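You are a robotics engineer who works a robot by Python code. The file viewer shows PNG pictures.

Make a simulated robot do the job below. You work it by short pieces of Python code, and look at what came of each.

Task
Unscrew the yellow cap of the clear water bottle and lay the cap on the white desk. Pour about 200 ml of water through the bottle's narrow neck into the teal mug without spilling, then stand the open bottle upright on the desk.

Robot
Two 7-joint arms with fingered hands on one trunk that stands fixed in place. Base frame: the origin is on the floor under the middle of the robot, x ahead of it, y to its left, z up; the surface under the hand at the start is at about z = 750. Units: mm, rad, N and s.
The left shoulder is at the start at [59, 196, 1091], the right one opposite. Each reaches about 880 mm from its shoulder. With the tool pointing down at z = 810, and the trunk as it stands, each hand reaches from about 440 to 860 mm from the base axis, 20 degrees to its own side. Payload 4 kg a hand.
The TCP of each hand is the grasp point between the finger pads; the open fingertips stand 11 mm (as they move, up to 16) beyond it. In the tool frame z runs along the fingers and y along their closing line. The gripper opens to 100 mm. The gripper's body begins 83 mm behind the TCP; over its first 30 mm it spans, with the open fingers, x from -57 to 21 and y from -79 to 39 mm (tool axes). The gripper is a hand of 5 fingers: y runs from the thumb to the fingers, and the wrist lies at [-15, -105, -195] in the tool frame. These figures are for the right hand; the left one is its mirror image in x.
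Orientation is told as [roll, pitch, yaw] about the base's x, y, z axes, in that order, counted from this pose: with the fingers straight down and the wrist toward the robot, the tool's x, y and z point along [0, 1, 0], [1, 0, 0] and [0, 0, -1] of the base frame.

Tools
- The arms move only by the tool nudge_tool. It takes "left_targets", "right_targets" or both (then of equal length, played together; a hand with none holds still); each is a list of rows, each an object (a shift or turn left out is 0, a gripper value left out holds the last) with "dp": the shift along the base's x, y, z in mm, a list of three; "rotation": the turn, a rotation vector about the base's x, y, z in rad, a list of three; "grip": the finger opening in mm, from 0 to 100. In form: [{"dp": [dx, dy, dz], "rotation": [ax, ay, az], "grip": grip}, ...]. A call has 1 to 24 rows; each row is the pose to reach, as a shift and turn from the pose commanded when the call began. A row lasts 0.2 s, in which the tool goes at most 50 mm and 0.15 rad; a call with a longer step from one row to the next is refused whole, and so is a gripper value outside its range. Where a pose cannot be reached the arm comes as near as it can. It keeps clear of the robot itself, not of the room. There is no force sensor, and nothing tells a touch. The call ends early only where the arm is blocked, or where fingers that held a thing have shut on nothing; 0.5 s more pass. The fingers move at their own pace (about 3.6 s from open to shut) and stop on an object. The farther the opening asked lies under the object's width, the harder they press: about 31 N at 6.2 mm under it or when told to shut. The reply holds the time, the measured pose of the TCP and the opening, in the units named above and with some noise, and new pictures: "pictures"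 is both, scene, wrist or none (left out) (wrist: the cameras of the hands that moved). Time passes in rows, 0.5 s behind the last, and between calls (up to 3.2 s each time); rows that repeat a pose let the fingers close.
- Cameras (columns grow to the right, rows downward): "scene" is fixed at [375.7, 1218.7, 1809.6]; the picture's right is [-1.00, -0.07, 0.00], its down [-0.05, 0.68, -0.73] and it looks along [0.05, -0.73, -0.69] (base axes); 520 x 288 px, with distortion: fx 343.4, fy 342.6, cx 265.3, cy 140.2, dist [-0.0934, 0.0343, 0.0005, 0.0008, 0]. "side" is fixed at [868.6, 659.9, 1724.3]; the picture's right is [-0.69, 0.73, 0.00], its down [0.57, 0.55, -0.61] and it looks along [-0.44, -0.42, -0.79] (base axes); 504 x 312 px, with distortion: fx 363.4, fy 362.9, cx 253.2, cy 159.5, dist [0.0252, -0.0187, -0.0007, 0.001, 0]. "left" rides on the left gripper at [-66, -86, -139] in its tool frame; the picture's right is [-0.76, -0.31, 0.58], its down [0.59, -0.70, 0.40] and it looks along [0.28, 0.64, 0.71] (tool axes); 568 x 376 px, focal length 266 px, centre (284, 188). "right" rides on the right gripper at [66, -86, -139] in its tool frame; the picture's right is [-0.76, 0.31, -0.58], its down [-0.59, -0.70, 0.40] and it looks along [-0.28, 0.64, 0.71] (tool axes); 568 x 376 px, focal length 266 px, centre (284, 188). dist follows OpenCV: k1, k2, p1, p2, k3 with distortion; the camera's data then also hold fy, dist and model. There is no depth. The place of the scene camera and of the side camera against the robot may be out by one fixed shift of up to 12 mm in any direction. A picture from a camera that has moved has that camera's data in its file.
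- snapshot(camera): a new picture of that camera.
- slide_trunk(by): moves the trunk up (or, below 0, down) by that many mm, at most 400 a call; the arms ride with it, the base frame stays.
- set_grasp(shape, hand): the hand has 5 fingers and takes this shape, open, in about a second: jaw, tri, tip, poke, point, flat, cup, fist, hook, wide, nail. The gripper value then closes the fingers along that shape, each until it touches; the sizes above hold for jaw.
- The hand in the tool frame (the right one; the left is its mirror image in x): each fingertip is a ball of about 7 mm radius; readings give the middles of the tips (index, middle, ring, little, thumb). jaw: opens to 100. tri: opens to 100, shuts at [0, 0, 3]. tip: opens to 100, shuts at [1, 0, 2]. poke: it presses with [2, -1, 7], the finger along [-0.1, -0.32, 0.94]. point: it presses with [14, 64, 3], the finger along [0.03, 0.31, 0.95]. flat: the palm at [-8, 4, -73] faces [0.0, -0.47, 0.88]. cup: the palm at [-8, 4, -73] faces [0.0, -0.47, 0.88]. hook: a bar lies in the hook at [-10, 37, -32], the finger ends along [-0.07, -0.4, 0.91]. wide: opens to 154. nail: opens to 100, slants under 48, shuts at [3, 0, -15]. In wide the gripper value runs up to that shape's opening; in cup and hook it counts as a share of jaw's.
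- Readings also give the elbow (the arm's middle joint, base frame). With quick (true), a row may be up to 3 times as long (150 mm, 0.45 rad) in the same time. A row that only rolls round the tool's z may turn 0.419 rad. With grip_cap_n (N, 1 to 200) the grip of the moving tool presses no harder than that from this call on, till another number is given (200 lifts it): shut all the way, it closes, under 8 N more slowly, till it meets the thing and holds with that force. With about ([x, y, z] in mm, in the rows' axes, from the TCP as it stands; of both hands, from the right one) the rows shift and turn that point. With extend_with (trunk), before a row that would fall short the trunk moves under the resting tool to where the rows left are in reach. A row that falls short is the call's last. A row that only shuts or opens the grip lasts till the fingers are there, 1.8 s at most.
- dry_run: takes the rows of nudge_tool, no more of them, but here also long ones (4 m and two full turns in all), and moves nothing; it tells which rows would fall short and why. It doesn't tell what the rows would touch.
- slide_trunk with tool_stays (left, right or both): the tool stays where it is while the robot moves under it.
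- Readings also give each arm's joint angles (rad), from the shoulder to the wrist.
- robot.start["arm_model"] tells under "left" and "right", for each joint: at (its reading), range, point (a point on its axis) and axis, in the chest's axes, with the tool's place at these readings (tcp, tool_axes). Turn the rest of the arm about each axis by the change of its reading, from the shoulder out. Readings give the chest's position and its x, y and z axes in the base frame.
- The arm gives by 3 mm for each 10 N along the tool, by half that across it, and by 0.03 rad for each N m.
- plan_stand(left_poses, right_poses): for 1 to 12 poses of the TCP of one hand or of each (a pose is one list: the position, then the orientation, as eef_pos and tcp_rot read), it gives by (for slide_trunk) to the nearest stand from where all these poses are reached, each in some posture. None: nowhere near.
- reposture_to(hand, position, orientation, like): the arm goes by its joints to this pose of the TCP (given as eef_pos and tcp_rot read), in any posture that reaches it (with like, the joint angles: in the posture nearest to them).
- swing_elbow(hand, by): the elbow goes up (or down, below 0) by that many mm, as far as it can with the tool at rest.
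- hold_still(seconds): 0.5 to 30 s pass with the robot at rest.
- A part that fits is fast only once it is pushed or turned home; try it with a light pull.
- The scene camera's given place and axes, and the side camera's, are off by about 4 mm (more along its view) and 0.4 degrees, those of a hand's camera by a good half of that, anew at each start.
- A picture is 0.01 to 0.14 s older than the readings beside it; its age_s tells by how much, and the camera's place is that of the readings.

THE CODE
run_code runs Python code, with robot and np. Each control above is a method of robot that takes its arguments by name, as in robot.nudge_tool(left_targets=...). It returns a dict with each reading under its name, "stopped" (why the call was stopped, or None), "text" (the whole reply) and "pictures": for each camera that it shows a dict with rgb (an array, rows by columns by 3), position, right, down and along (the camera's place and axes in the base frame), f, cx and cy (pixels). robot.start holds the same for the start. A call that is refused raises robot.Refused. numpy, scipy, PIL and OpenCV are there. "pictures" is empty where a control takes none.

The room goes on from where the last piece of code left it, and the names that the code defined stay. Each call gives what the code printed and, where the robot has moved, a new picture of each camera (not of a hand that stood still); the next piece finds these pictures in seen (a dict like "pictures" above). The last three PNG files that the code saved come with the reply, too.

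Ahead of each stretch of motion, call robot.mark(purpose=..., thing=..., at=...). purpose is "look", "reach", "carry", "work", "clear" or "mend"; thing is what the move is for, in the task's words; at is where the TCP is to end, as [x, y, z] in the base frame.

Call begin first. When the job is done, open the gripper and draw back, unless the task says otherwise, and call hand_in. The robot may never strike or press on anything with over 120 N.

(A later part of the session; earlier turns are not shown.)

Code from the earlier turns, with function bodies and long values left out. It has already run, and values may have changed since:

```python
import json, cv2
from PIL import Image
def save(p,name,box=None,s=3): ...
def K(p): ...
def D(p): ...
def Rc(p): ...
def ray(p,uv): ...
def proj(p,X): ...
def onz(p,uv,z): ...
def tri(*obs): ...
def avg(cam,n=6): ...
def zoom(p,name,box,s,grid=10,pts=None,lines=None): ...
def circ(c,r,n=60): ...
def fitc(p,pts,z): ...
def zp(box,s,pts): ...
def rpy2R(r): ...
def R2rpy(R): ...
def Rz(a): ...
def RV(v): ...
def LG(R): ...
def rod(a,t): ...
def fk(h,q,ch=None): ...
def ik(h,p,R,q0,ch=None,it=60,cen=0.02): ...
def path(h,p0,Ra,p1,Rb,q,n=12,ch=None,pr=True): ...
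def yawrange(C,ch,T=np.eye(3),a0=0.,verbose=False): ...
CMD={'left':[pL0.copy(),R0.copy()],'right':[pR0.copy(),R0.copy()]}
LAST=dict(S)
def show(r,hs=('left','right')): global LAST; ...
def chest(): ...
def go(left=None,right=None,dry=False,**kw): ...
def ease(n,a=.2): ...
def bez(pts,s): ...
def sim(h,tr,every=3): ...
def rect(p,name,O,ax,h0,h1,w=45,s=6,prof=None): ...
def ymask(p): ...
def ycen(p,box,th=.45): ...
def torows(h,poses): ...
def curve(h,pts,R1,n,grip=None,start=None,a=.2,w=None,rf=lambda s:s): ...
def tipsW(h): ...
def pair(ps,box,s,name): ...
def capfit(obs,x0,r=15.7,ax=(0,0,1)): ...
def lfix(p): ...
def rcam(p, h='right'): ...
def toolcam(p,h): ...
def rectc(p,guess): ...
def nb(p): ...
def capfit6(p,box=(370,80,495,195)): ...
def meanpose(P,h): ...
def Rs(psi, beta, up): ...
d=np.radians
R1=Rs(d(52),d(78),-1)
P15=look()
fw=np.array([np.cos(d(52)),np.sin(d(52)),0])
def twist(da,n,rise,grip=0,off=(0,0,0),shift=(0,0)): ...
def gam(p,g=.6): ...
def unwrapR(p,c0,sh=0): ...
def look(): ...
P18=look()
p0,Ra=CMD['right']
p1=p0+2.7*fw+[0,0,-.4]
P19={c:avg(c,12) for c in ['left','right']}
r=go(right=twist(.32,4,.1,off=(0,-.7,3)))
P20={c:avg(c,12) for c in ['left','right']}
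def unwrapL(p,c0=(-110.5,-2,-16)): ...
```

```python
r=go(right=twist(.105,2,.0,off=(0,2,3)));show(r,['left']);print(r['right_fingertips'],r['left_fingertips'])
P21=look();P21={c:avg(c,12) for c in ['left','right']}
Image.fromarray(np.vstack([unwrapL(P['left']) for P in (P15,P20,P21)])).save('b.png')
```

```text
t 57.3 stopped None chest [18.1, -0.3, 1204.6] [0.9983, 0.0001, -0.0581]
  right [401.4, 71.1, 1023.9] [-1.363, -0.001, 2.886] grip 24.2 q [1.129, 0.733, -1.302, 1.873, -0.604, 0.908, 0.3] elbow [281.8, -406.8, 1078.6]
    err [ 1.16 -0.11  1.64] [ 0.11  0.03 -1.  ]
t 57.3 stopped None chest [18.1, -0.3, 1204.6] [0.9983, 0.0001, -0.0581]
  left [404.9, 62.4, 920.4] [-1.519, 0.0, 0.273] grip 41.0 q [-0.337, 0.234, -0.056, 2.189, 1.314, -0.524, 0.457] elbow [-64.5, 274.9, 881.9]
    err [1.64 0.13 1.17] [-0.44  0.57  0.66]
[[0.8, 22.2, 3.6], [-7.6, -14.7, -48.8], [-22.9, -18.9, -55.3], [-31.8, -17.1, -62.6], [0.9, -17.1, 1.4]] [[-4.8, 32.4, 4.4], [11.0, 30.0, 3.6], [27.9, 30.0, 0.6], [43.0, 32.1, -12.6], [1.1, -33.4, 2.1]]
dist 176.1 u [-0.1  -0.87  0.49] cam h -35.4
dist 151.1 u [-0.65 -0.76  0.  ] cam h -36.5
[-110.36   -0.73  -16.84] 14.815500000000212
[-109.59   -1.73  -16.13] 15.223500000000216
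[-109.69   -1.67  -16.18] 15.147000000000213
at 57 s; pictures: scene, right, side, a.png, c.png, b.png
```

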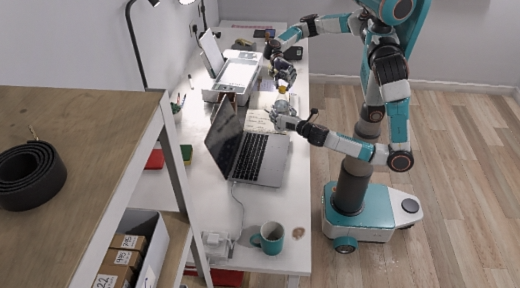

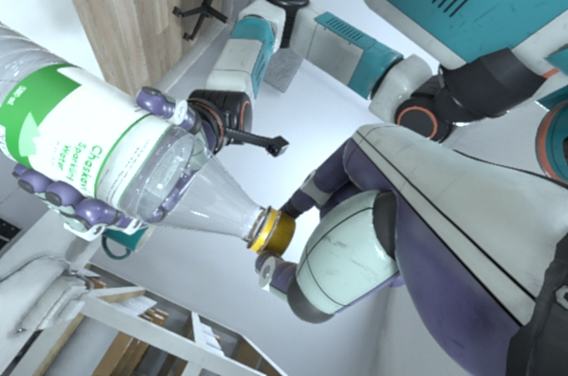

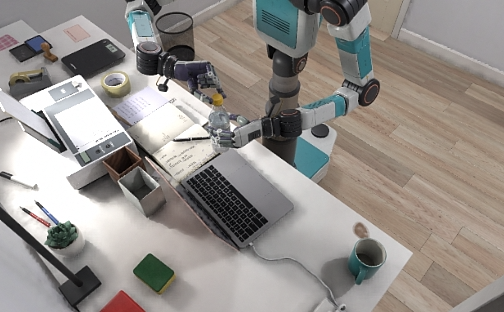

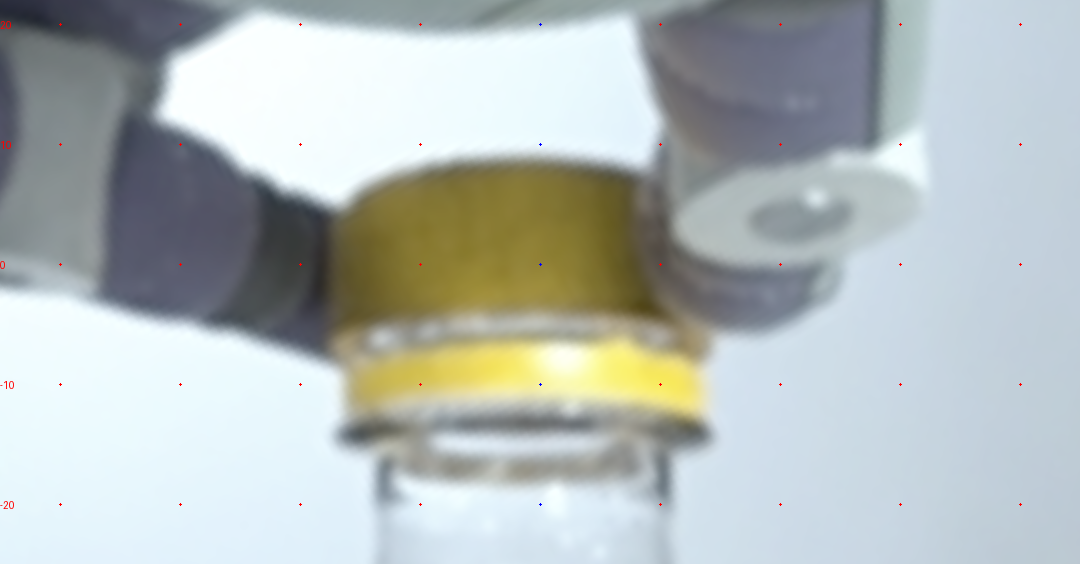

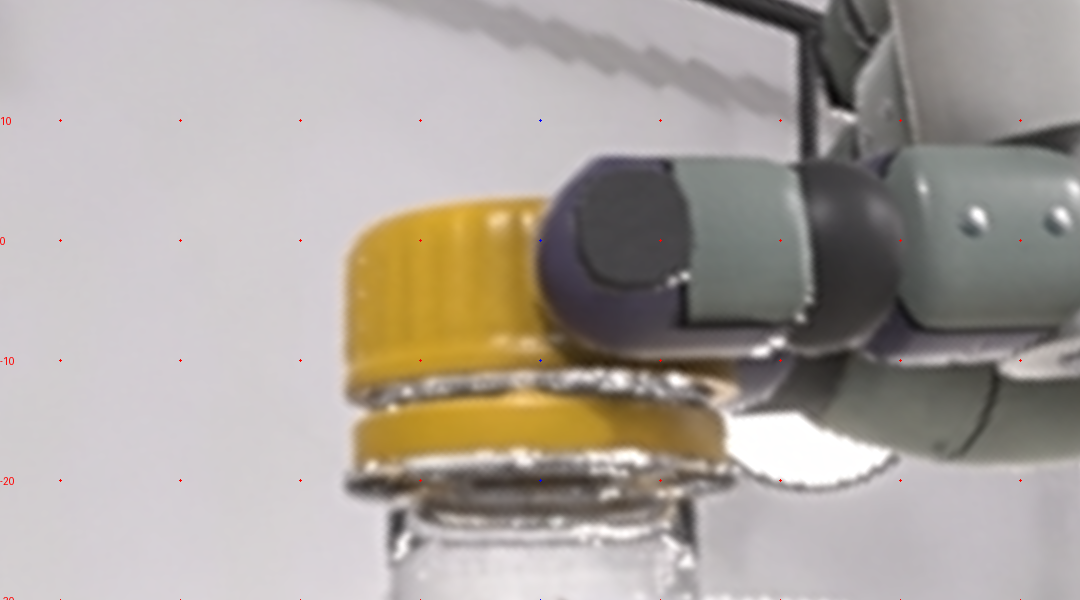

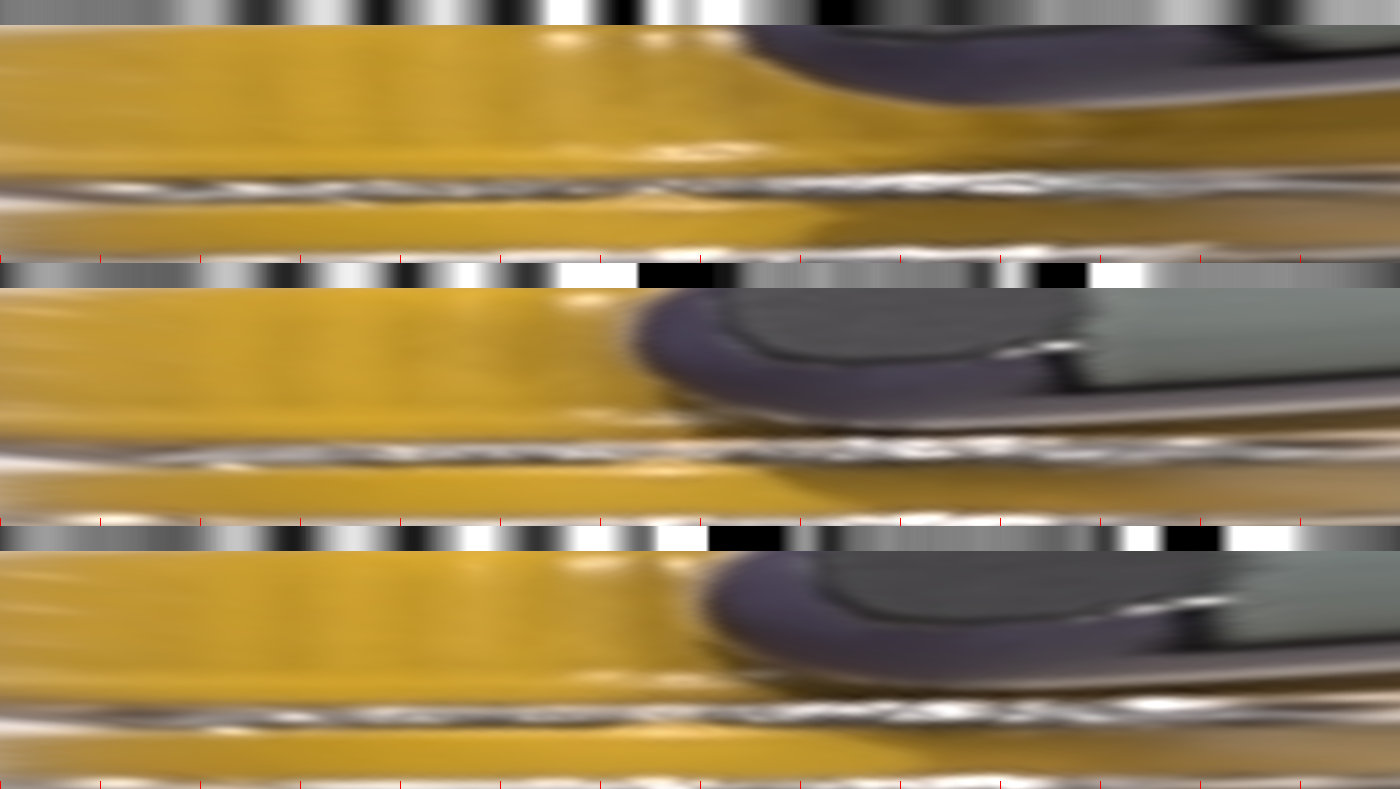

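```python
R2=Rs(d(54),d(89),-1);fw=np.array([np.cos(d(54)),np.sin(d(54)),0])
capc=p1+R1@np.array([0,-.7,3.2])   # commanded-frame centre of the cap's side
print(capc)
pj=capc-R2@np.array([-3.7,0,3.5])
robot.mark(purpose='mend',thing='yellow cap',at=pj.tolist())
p0,Ra=CMD['right']
r=go(right=[(p0,Ra,44)]+curve('right',[pj-33*fw],R2,6,grip=60))
r=robot.set_grasp(shape='jaw',hand='right');show(r,['right'])
r=go(right=curve('right',[pj],R2,9,grip=43));show(r,['left']);print(r['right_fingertips'],r['left_fingertips'])
P22=look()
```

```text
[ 401.65   73.78 1021.5 ]
t 61.0 stopped None chest [17.9, -0.4, 1204.6] [0.9983, 0.0001, -0.058]
  right [380.3, 42.8, 1017.6] [-1.555, -0.002, 2.506] grip 60.2 q [0.805, 0.937, -1.182, 2.199, -0.623, 0.422, 0.089] elbow [199.7, -456.2, 1045.0]
    err [ 0.14 -1.4  -0.26] [ 0.14  0.04 -0.42]
t 61.9 stopped None chest [17.9, -0.4, 1204.6] [0.9983, 0.0001, -0.058]
  right [380.1, 43.0, 1017.7] [-1.553, -0.002, 2.507] grip 95.8 q [0.808, 0.937, -1.182, 2.199, -0.623, 0.424, 0.091] elbow [202.4, -456.3, 1045.6]
    err [-0.06 -1.2  -0.16] [ 0.05  0.1  -0.36]
t 64.2 stopped None chest [18.0, -0.3, 1204.6] [0.9983, 0.0001, -0.0581]
  right [399.2, 70.0, 1017.7] [-1.555, -0.002, 2.507] grip 43.0 q [0.878, 0.841, -1.234, 2.128, -0.658, 0.396, 0.138] elbow [228.4, -431.3, 1041.5]
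    err [-0.35 -0.9  -0.16] [ 0.14  0.04 -0.36]
t 64.2 stopped None chest [18.0, -0.3, 1204.6] [0.9983, 0.0001, -0.0581]
  left [404.4, 63.8, 920.0] [-1.515, 0.003, 0.259] grip 40.4 q [-0.33, 0.243, -0.058, 2.182, 1.33, -0.532, 0.454] elbow [-59.0, 278.4, 880.6]
    err [1.14 1.53 0.77] [-0.26  0.79 -0.14]
[[6.1, 28.8, 4.6], [-10.9, 27.7, 3.4], [-28.3, 28.7, 0.1], [-42.2, 31.3, -12.3], [0.7, -30.4, 3.6]] [[-6.2, 31.5, 4.2], [11.0, 30.0, 3.6], [27.6, 30.7, 0.9], [42.7, 30.9, -11.7], [-0.4, -33.3, 2.9]]
dist 167.9 u [-0.01 -0.85  0.52] cam h -63.9
dist 152.0 u [-0.66 -0.75  0.  ] cam h -36.1
at 64 s; pictures: scene, right, side, a.png, c.png
```

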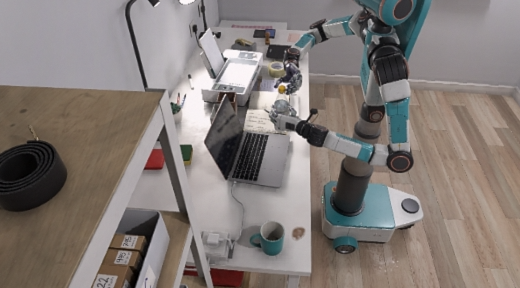

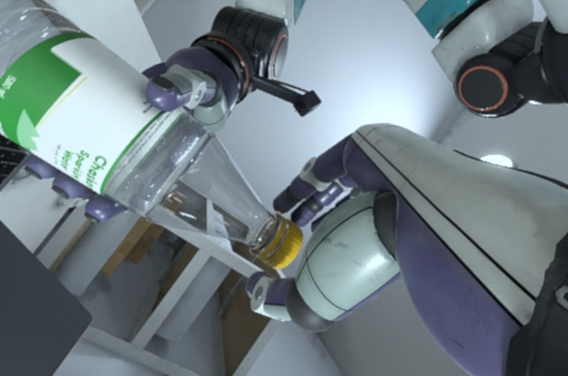

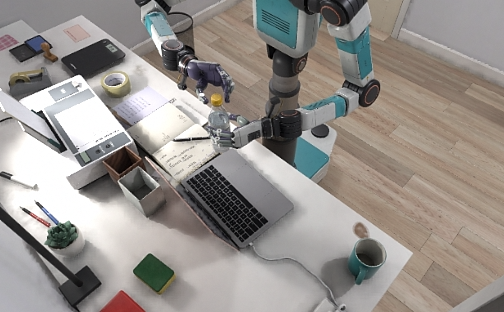

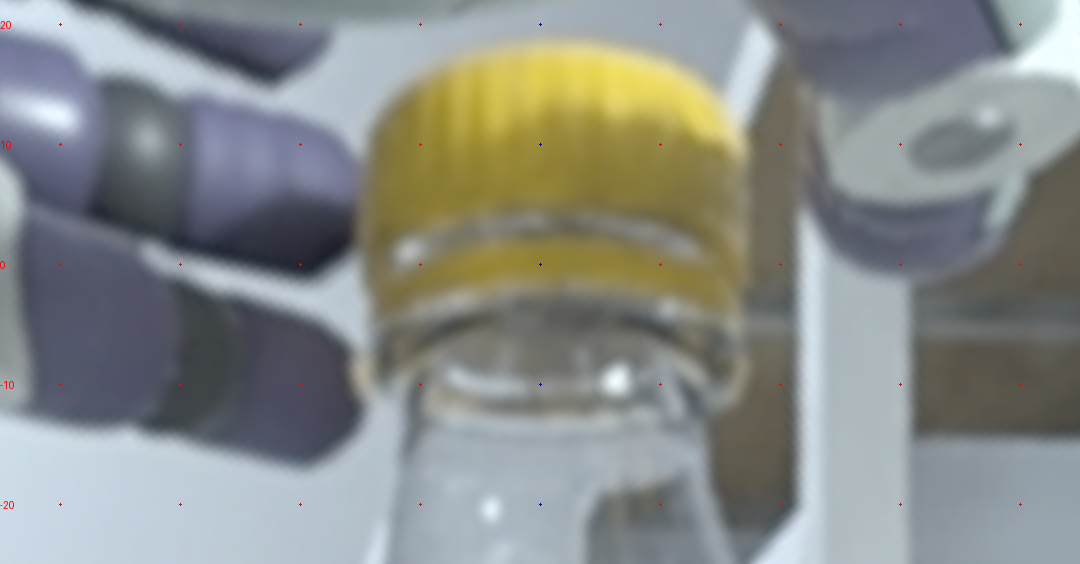

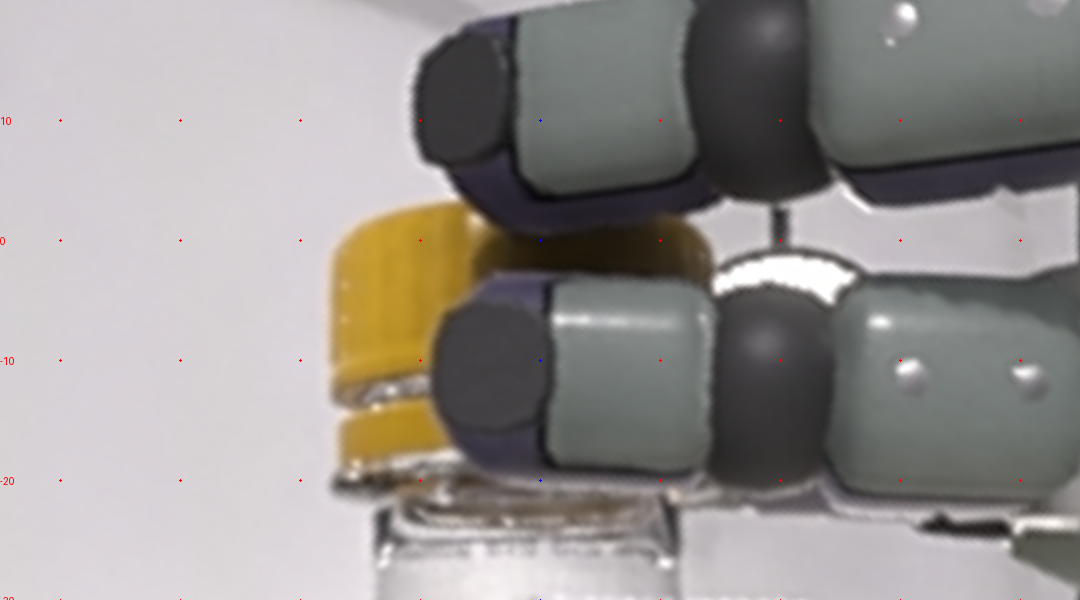

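```python
p0,Ra=CMD['right']
r=go(right=[(p0,Ra,0)]*8);show(r,['left']);print(r['right_fingertips'],r['left_fingertips'])
P23=look()
```

```text
t 67.3 stopped None chest [17.9, -0.4, 1204.6] [0.9983, 0.0001, -0.058]
  right [401.1, 70.4, 1016.6] [-1.554, 0.0, 2.51] grip 17.6 q [0.88, 0.84, -1.234, 2.124, -0.658, 0.398, 0.138] elbow [226.1, -436.1, 1038.0]
    err [ 1.55 -0.5  -1.26] [ 0.03 -0.02 -0.19]
t 67.3 stopped None chest [17.9, -0.4, 1204.6] [0.9983, 0.0001, -0.058]
  left [404.5, 63.7, 919.8] [-1.512, -0.004, 0.268] grip 40.4 q [-0.332, 0.239, -0.058, 2.183, 1.323, -0.525, 0.449] elbow [-63.5, 276.4, 883.6]
    err [1.24 1.43 0.57] [0.01 0.45 0.37]
[[8.0, 17.1, 3.8], [-11.8, 20.3, 4.3], [-26.8, 12.1, 0.2], [-42.1, 13.6, -11.2], [-0.3, -18.9, 1.8]] [[-6.2, 31.5, 4.2], [11.0, 30.0, 3.6], [27.3, 30.9, 0.7], [43.0, 31.8, -11.8], [1.7, -33.6, 2.9]]
dist 168.0 u [-0.01 -0.85  0.52] cam h -63.6
dist 152.0 u [-0.65 -0.76  0.  ] cam h -36.5
at 67 s; pictures: scene, right, side, a.png, c.png
```

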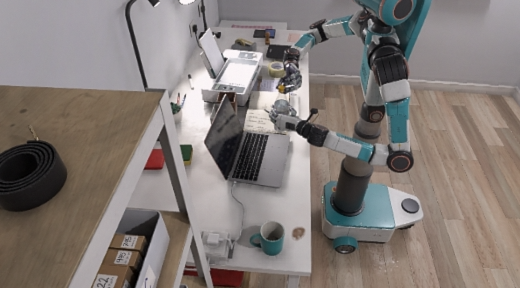

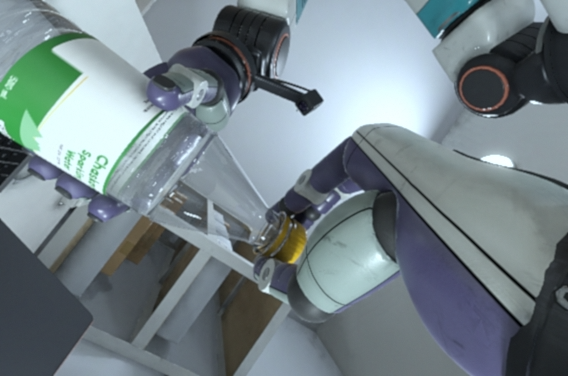

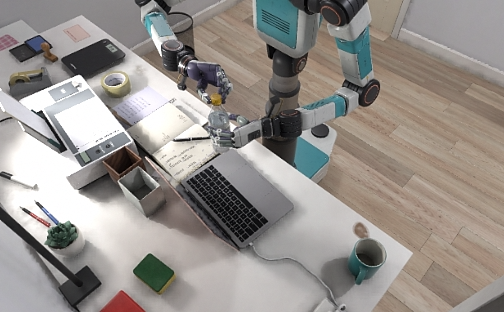

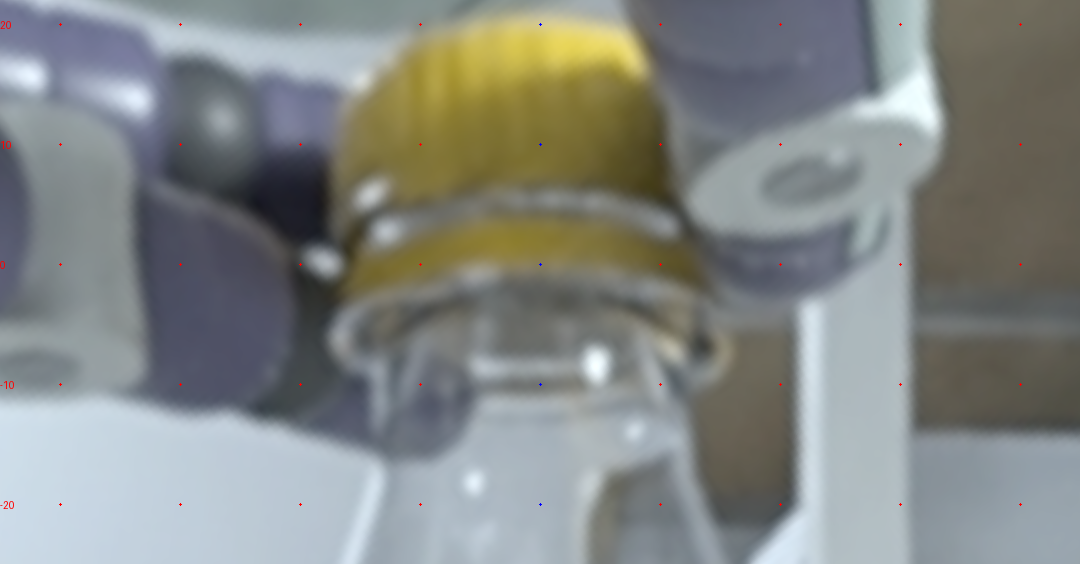

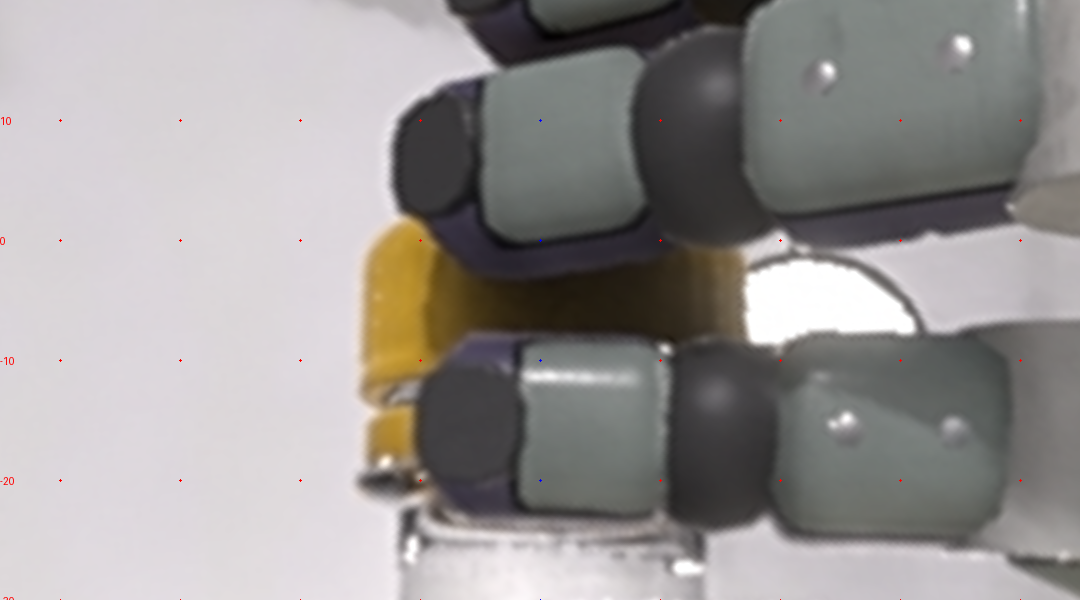

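```python
P23={c:avg(c,10) for c in ['left','right']}
robot.mark(purpose='work',thing='yellow cap',at=CMD['right'][0].tolist())
r=go(right=twist(.36,4,.1,off=(0,.5,0),shift=tuple(-1.5*fw[:2])));show(r,['left']);print(r['right_fingertips'],r['left_fingertips'])
P24=look();P24={c:avg(c,10) for c in ['left','right']}
Image.fromarray(np.vstack([unwrapL(P['left']) for P in (P21,P22,P24)])).save('b.png')
```

```text
t 68.6 stopped None chest [18.0, -0.3, 1204.6] [0.9983, 0.0001, -0.0581]
  right [401.5, 70.1, 1018.2] [-1.55, -0.007, 2.855] grip 17.0 q [0.948, 0.726, -1.187, 1.857, -0.546, 0.908, 0.077] elbow [259.2, -404.1, 1038.9]
    err [2.75 0.25 0.24] [-0.07  0.44 -1.05]
t 68.6 stopped None chest [18.0, -0.3, 1204.6] [0.9983, 0.0001, -0.0581]
  left [404.1, 60.7, 919.9] [-1.512, -0.013, 0.281] grip 39.3 q [-0.339, 0.229, -0.061, 2.189, 1.312, -0.513, 0.44] elbow [-66.4, 272.8, 882.5]
    err [ 0.84 -1.57  0.67] [ 0.15 -0.05  1.12]
[[7.9, 21.8, 5.2], [-13.0, 15.4, 3.6], [-26.8, 12.1, 0.2], [-42.1, 13.6, -11.2], [-0.2, -14.5, -0.2]] [[-6.4, 31.2, 4.6], [11.0, 30.0, 3.6], [27.3, 30.9, 0.7], [43.0, 31.8, -11.8], [1.7, -33.4, 4.5]]
dist 168.0 u [-0.02 -0.85  0.52] cam h -63.6
dist 150.8 u [-0.63 -0.78  0.  ] cam h -37.2
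[-109.87   -1.38  -16.38] 15.096000000000213
[-109.7     7.65  -22.39] 4.284000000000061
[-109.74    4.92  -20.58] 4.5135000000000645
at 69 s; pictures: scene, right, side, a.png, c.png, b.png
```

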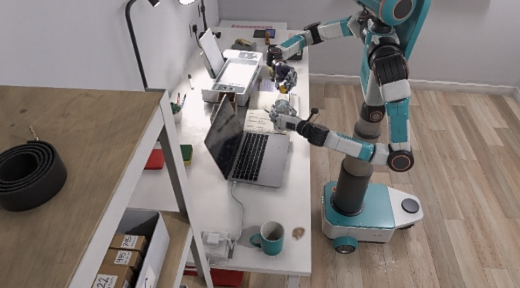

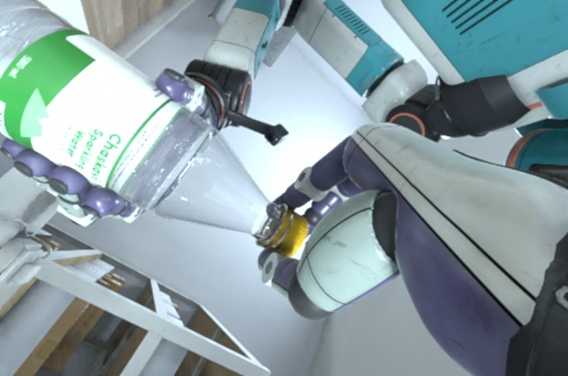

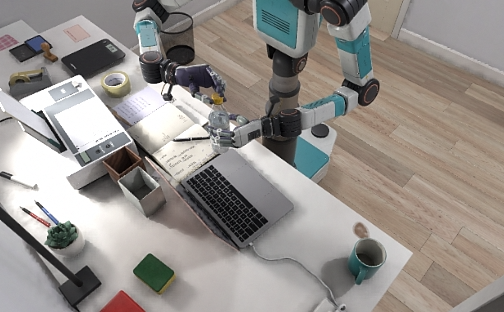

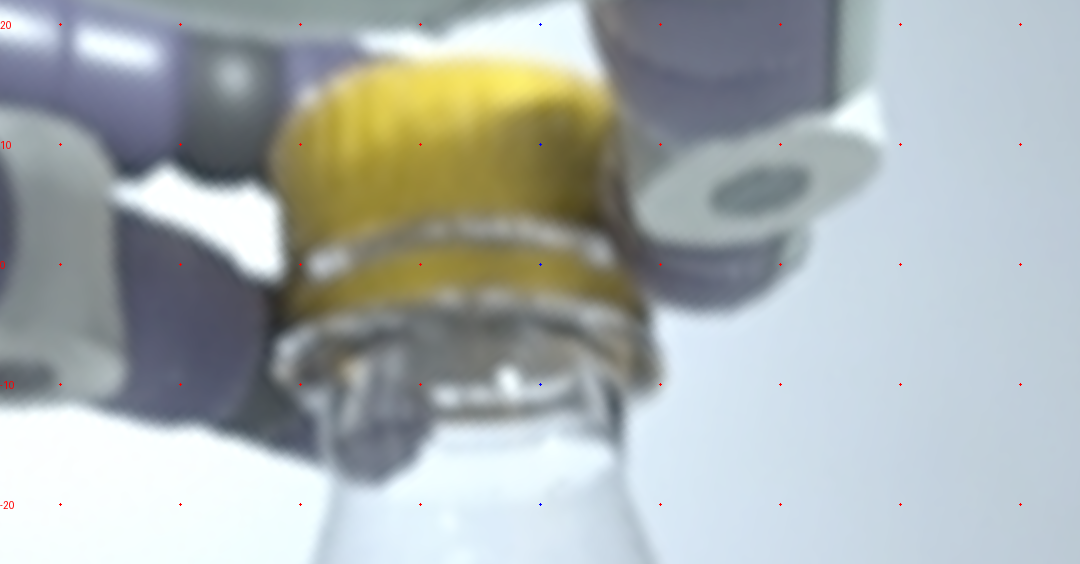

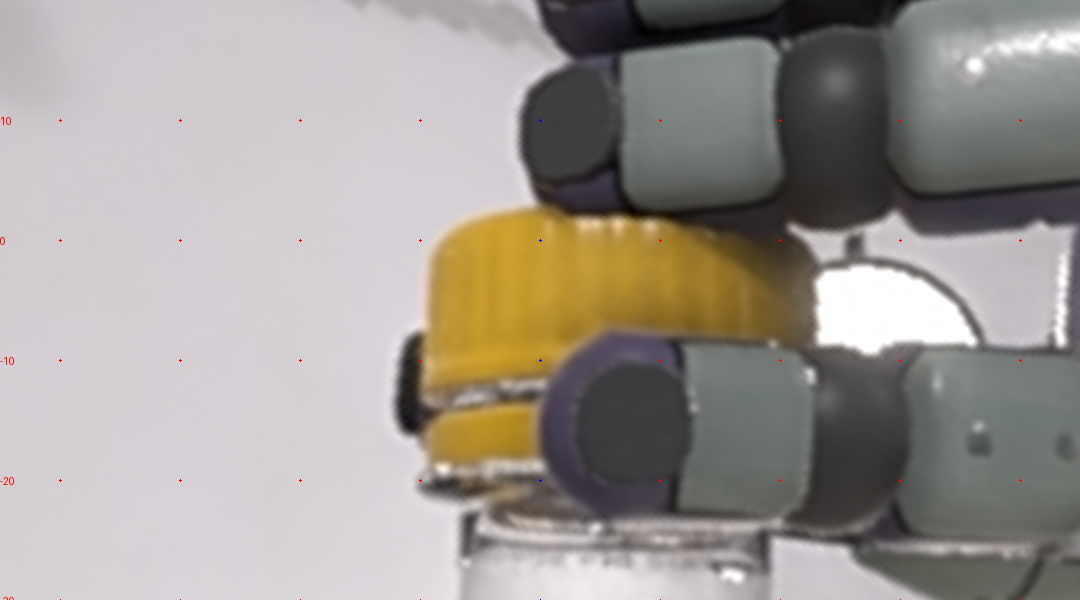

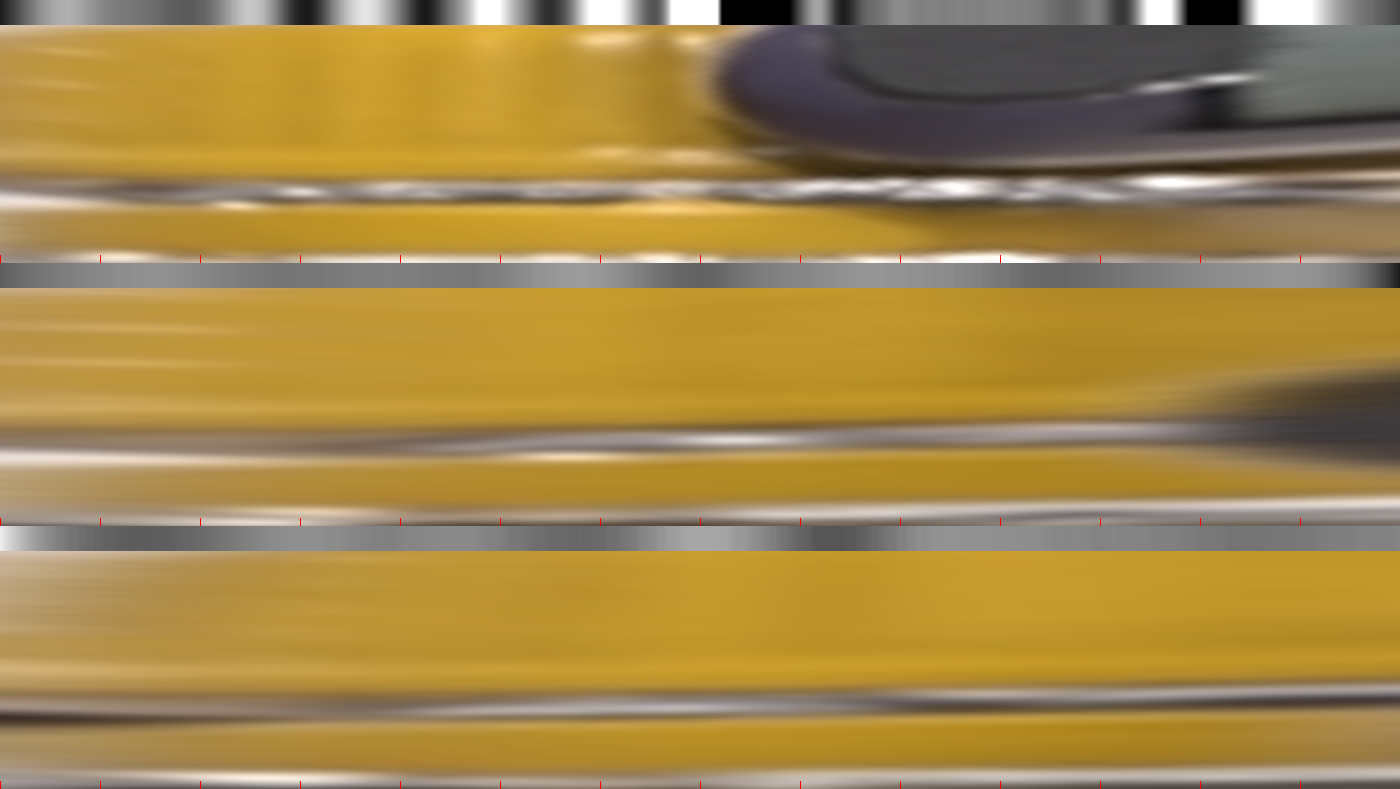

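```python
def unwrapL(p,c0=(-110.5,-2,-16)):
    q=toolcam(p,'left');up=rpy2R(LAST['left_tcp_rot'])[2];c=np.array(c0,float)
    v=q['position']-c;v-=up*(v@up);D_=np.linalg.norm(v);v/=D_;e=np.cross(up,v)
    U,H=np.meshgrid(np.arange(-32,32,.05),np.arange(4,-24,-.1));X=c+U[...,None]*e+H[...,None]*up
    m=proj(q,X.reshape(-1,3)).reshape(*U.shape,2).astype(np.float32);im=cv2.remap(p['rgb'],m[...,0],m[...,1],cv2.INTER_CUBIC).astype(float)
    y=(im[...,0]-im[...,2])>60;rows=np.nonzero(y.sum(1)>20)[0];rb=rows.max();band=y[rb-150:rb-90]
    l=np.median([U[0][np.nonzero(b)[0].min()] for b in band])
    rad=15.35;c=c+e*(l+rad)+up*(H[rb,0]+19.3)
    A,H=np.meshgrid(np.radians(np.arange(-70,70,.1)),np.arange(1,-21,-.08))
    X=c+rad*(np.cos(A)[...,None]*v+np.sin(A)[...,None]*e)+H[...,None]*up
    m=proj(q,X.reshape(-1,3)).reshape(*A.shape,2).astype(np.float32);im=cv2.remap(p['rgb'],m[...,0],m[...,1],cv2.INTER_CUBIC)
    g=im[55:120,:,:2].astype(float).mean((0,2));g=g-cv2.GaussianBlur(g[None],(0,0),45)[0]
    im[:25]=np.clip(128+g*25,0,255)[None,:,None]
    for k in range(0,1400,100):im[-8:,k]=(255,0,0)
    print(c);return im
Image.fromarray(np.vstack([unwrapL(P['left']) for P in (P15,P21,P22,P24)])).save('b.png')
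ims=[np.array(rect(nb(p['left']),None,[-110,-2.7,-6.5],[-1,0,0],-140,-70,w=45,s=9)) for p in (P22,P24)]
Image.fromarray(np.hstack(ims)).save('a.png')
```

```text
[-110.52   -0.54  -16.97]
[-109.86   -1.26  -16.46]
[-110.15   -1.05  -16.62]
[-110.21   -4.09  -14.59]
dist 156.5 u [ 0.   -0.85  0.53] cam h -44.0
dist 156.5 u [ 0.   -0.85  0.53] cam h -44.0
at 69 s; pictures: b.png, a.png
```

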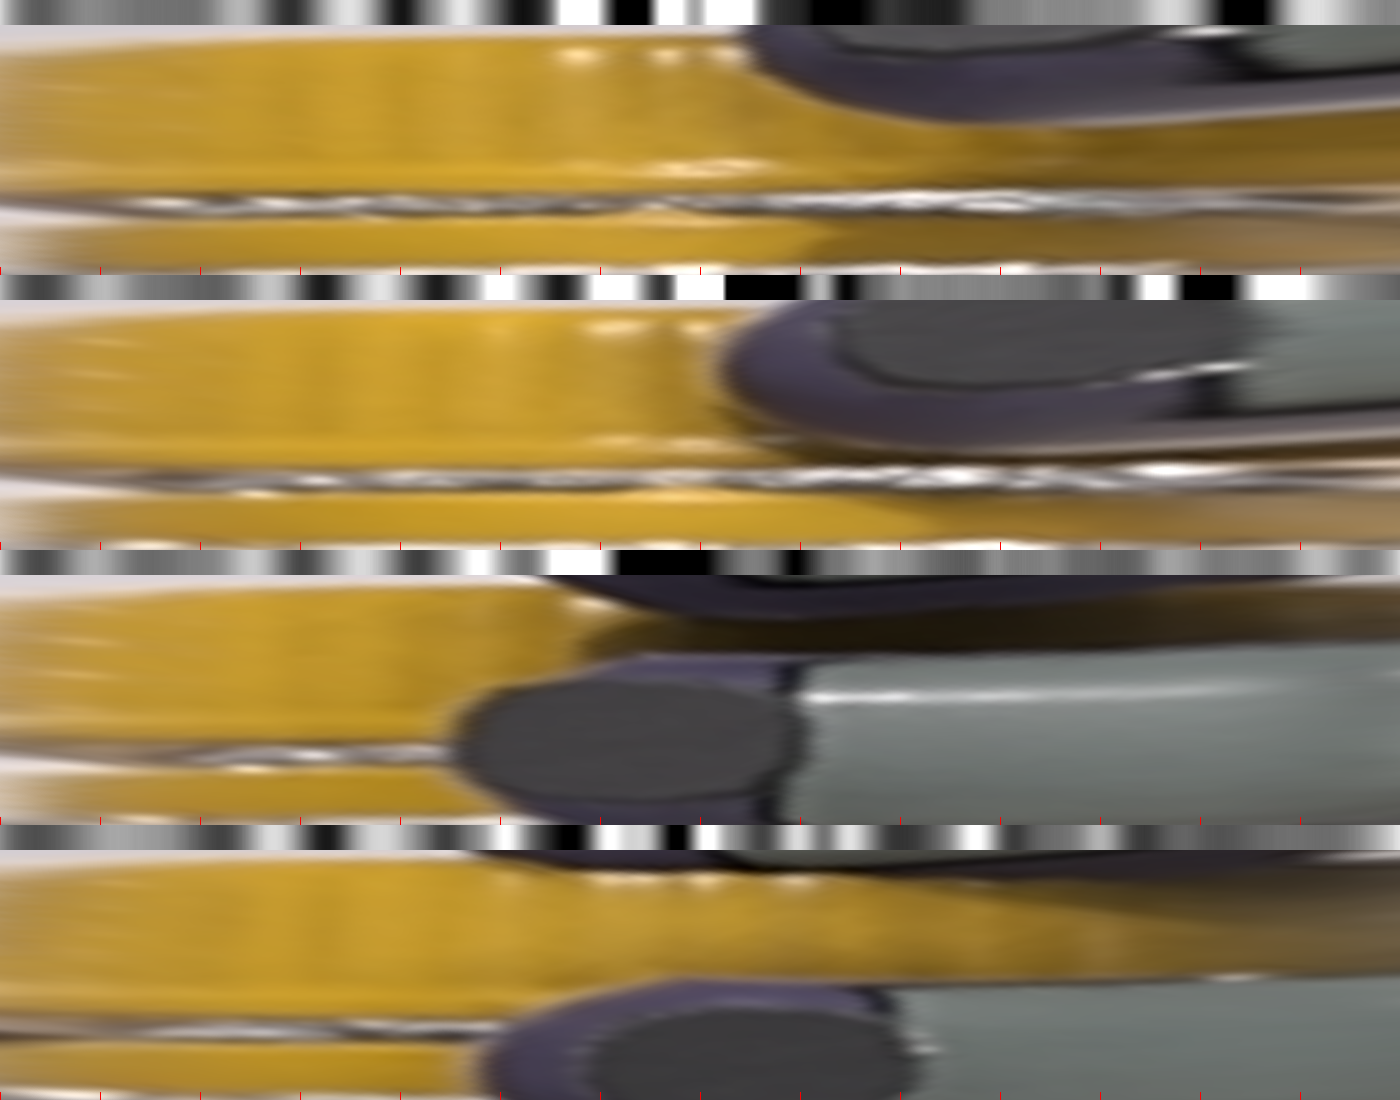

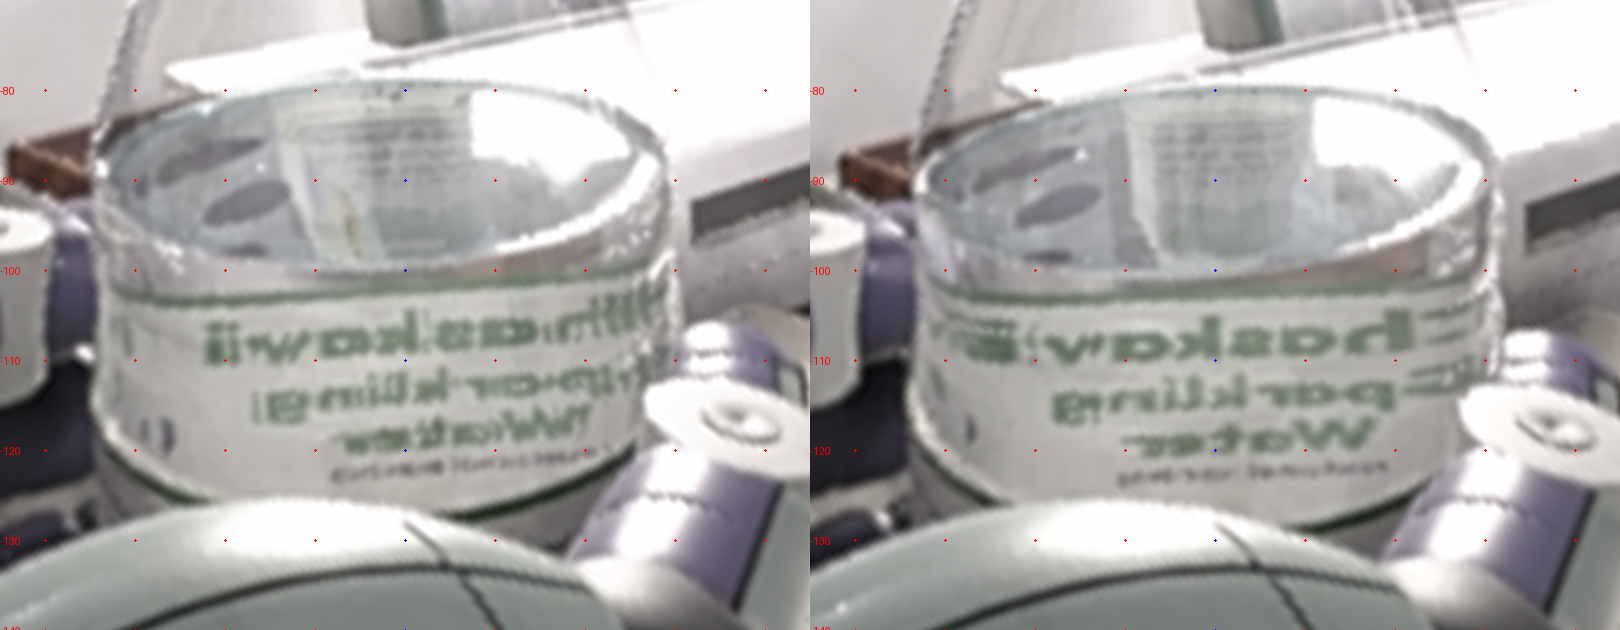

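```python
R3=Rs(d(46),d(89),-1);fw=np.array([np.cos(d(46)),np.sin(d(46)),0])
ph=capc-R3@np.array([-1,8,-52])
robot.mark(purpose='mend',thing='yellow cap',at=ph.tolist())
p0,Ra=CMD['right']
r=go(right=[(p0,Ra,46)]+curve('right',[capc-R3@np.array([-1,0,33])],R3,6,grip=60))
r=robot.set_grasp(shape='hook',hand='right');show(r);print(r['right_fingertips'],r['left_fingertips'])
P25={c:avg(c,6) for c in ['left','right','side']}
q=toolcam(P25['right'],'right')
def circx(c,r,n=40):
    t=np.linspace(0,2*np.pi,n);return np.c_[np.full(n,c[0]),c[1]+r*np.cos(t),c[2]+r*np.sin(t)]
zoom(gam(q,.75),'a.png',(100,60,568,376),3,grid=20,pts=proj(q,r['right_fingertips']+[[-8,4,-73],[-10,37,-32]]),lines=[proj(q,circx([x,8,-52],rr)) for x,rr in [(-8,15.7),(6,15.7),(50,22)]])
zoom(P25['left'],'b.png',(284,0,568,376),3,grid=20)
Image.fromarray(np.vstack([unwrapL(P['left']) for P in (P15,P25)])).save('c.png')
```

```text
t 71.9 stopped None chest [18.0, -0.3, 1204.6] [0.9983, 0.0001, -0.0581]
  right [379.0, 50.2, 1021.8] [-1.553, -0.003, 2.368] grip 60.4 q [0.843, 0.953, -1.276, 2.299, -0.721, 0.173, 0.169] elbow [202.4, -459.1, 1052.9]
    err [0.28 0.17 0.73] [ 0.11  0.14 -0.32]
t 73.5 stopped None chest [17.9, -0.4, 1204.6] [0.9983, 0.0001, -0.058]
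  left [404.2, 63.3, 919.2] [-1.516, 0.001, 0.266] grip 40.4 q [-0.332, 0.239, -0.058, 2.183, 1.325, -0.527, 0.452] elbow [-61.4, 277.1, 882.9]
    err [ 0.94  1.03 -0.03] [-0.28  0.67  0.26]
  right [378.9, 50.2, 1022.0] [-1.554, -0.003, 2.369] grip 40.1 q [0.843, 0.953, -1.274, 2.299, -0.719, 0.175, 0.168] elbow [202.4, -459.1, 1052.9]
    err [0.18 0.17 0.93] [ 0.15  0.1  -0.27]
[[9.5, 44.0, -8.6], [-10.1, 50.2, -1.1], [-29.0, 42.1, -6.7], [-49.4, 35.3, -22.2], [47.9, 48.9, -40.3]] [[-5.9, 33.6, 4.0], [10.9, 31.2, 3.7], [28.2, 32.4, 1.9], [43.0, 32.5, -13.5], [1.6, -31.8, 2.9]]
[-110.35   -0.63  -16.91]
[-109.96   -0.88  -16.72]
at 73 s; pictures: scene, right, side, a.png, b.png, c.png
```

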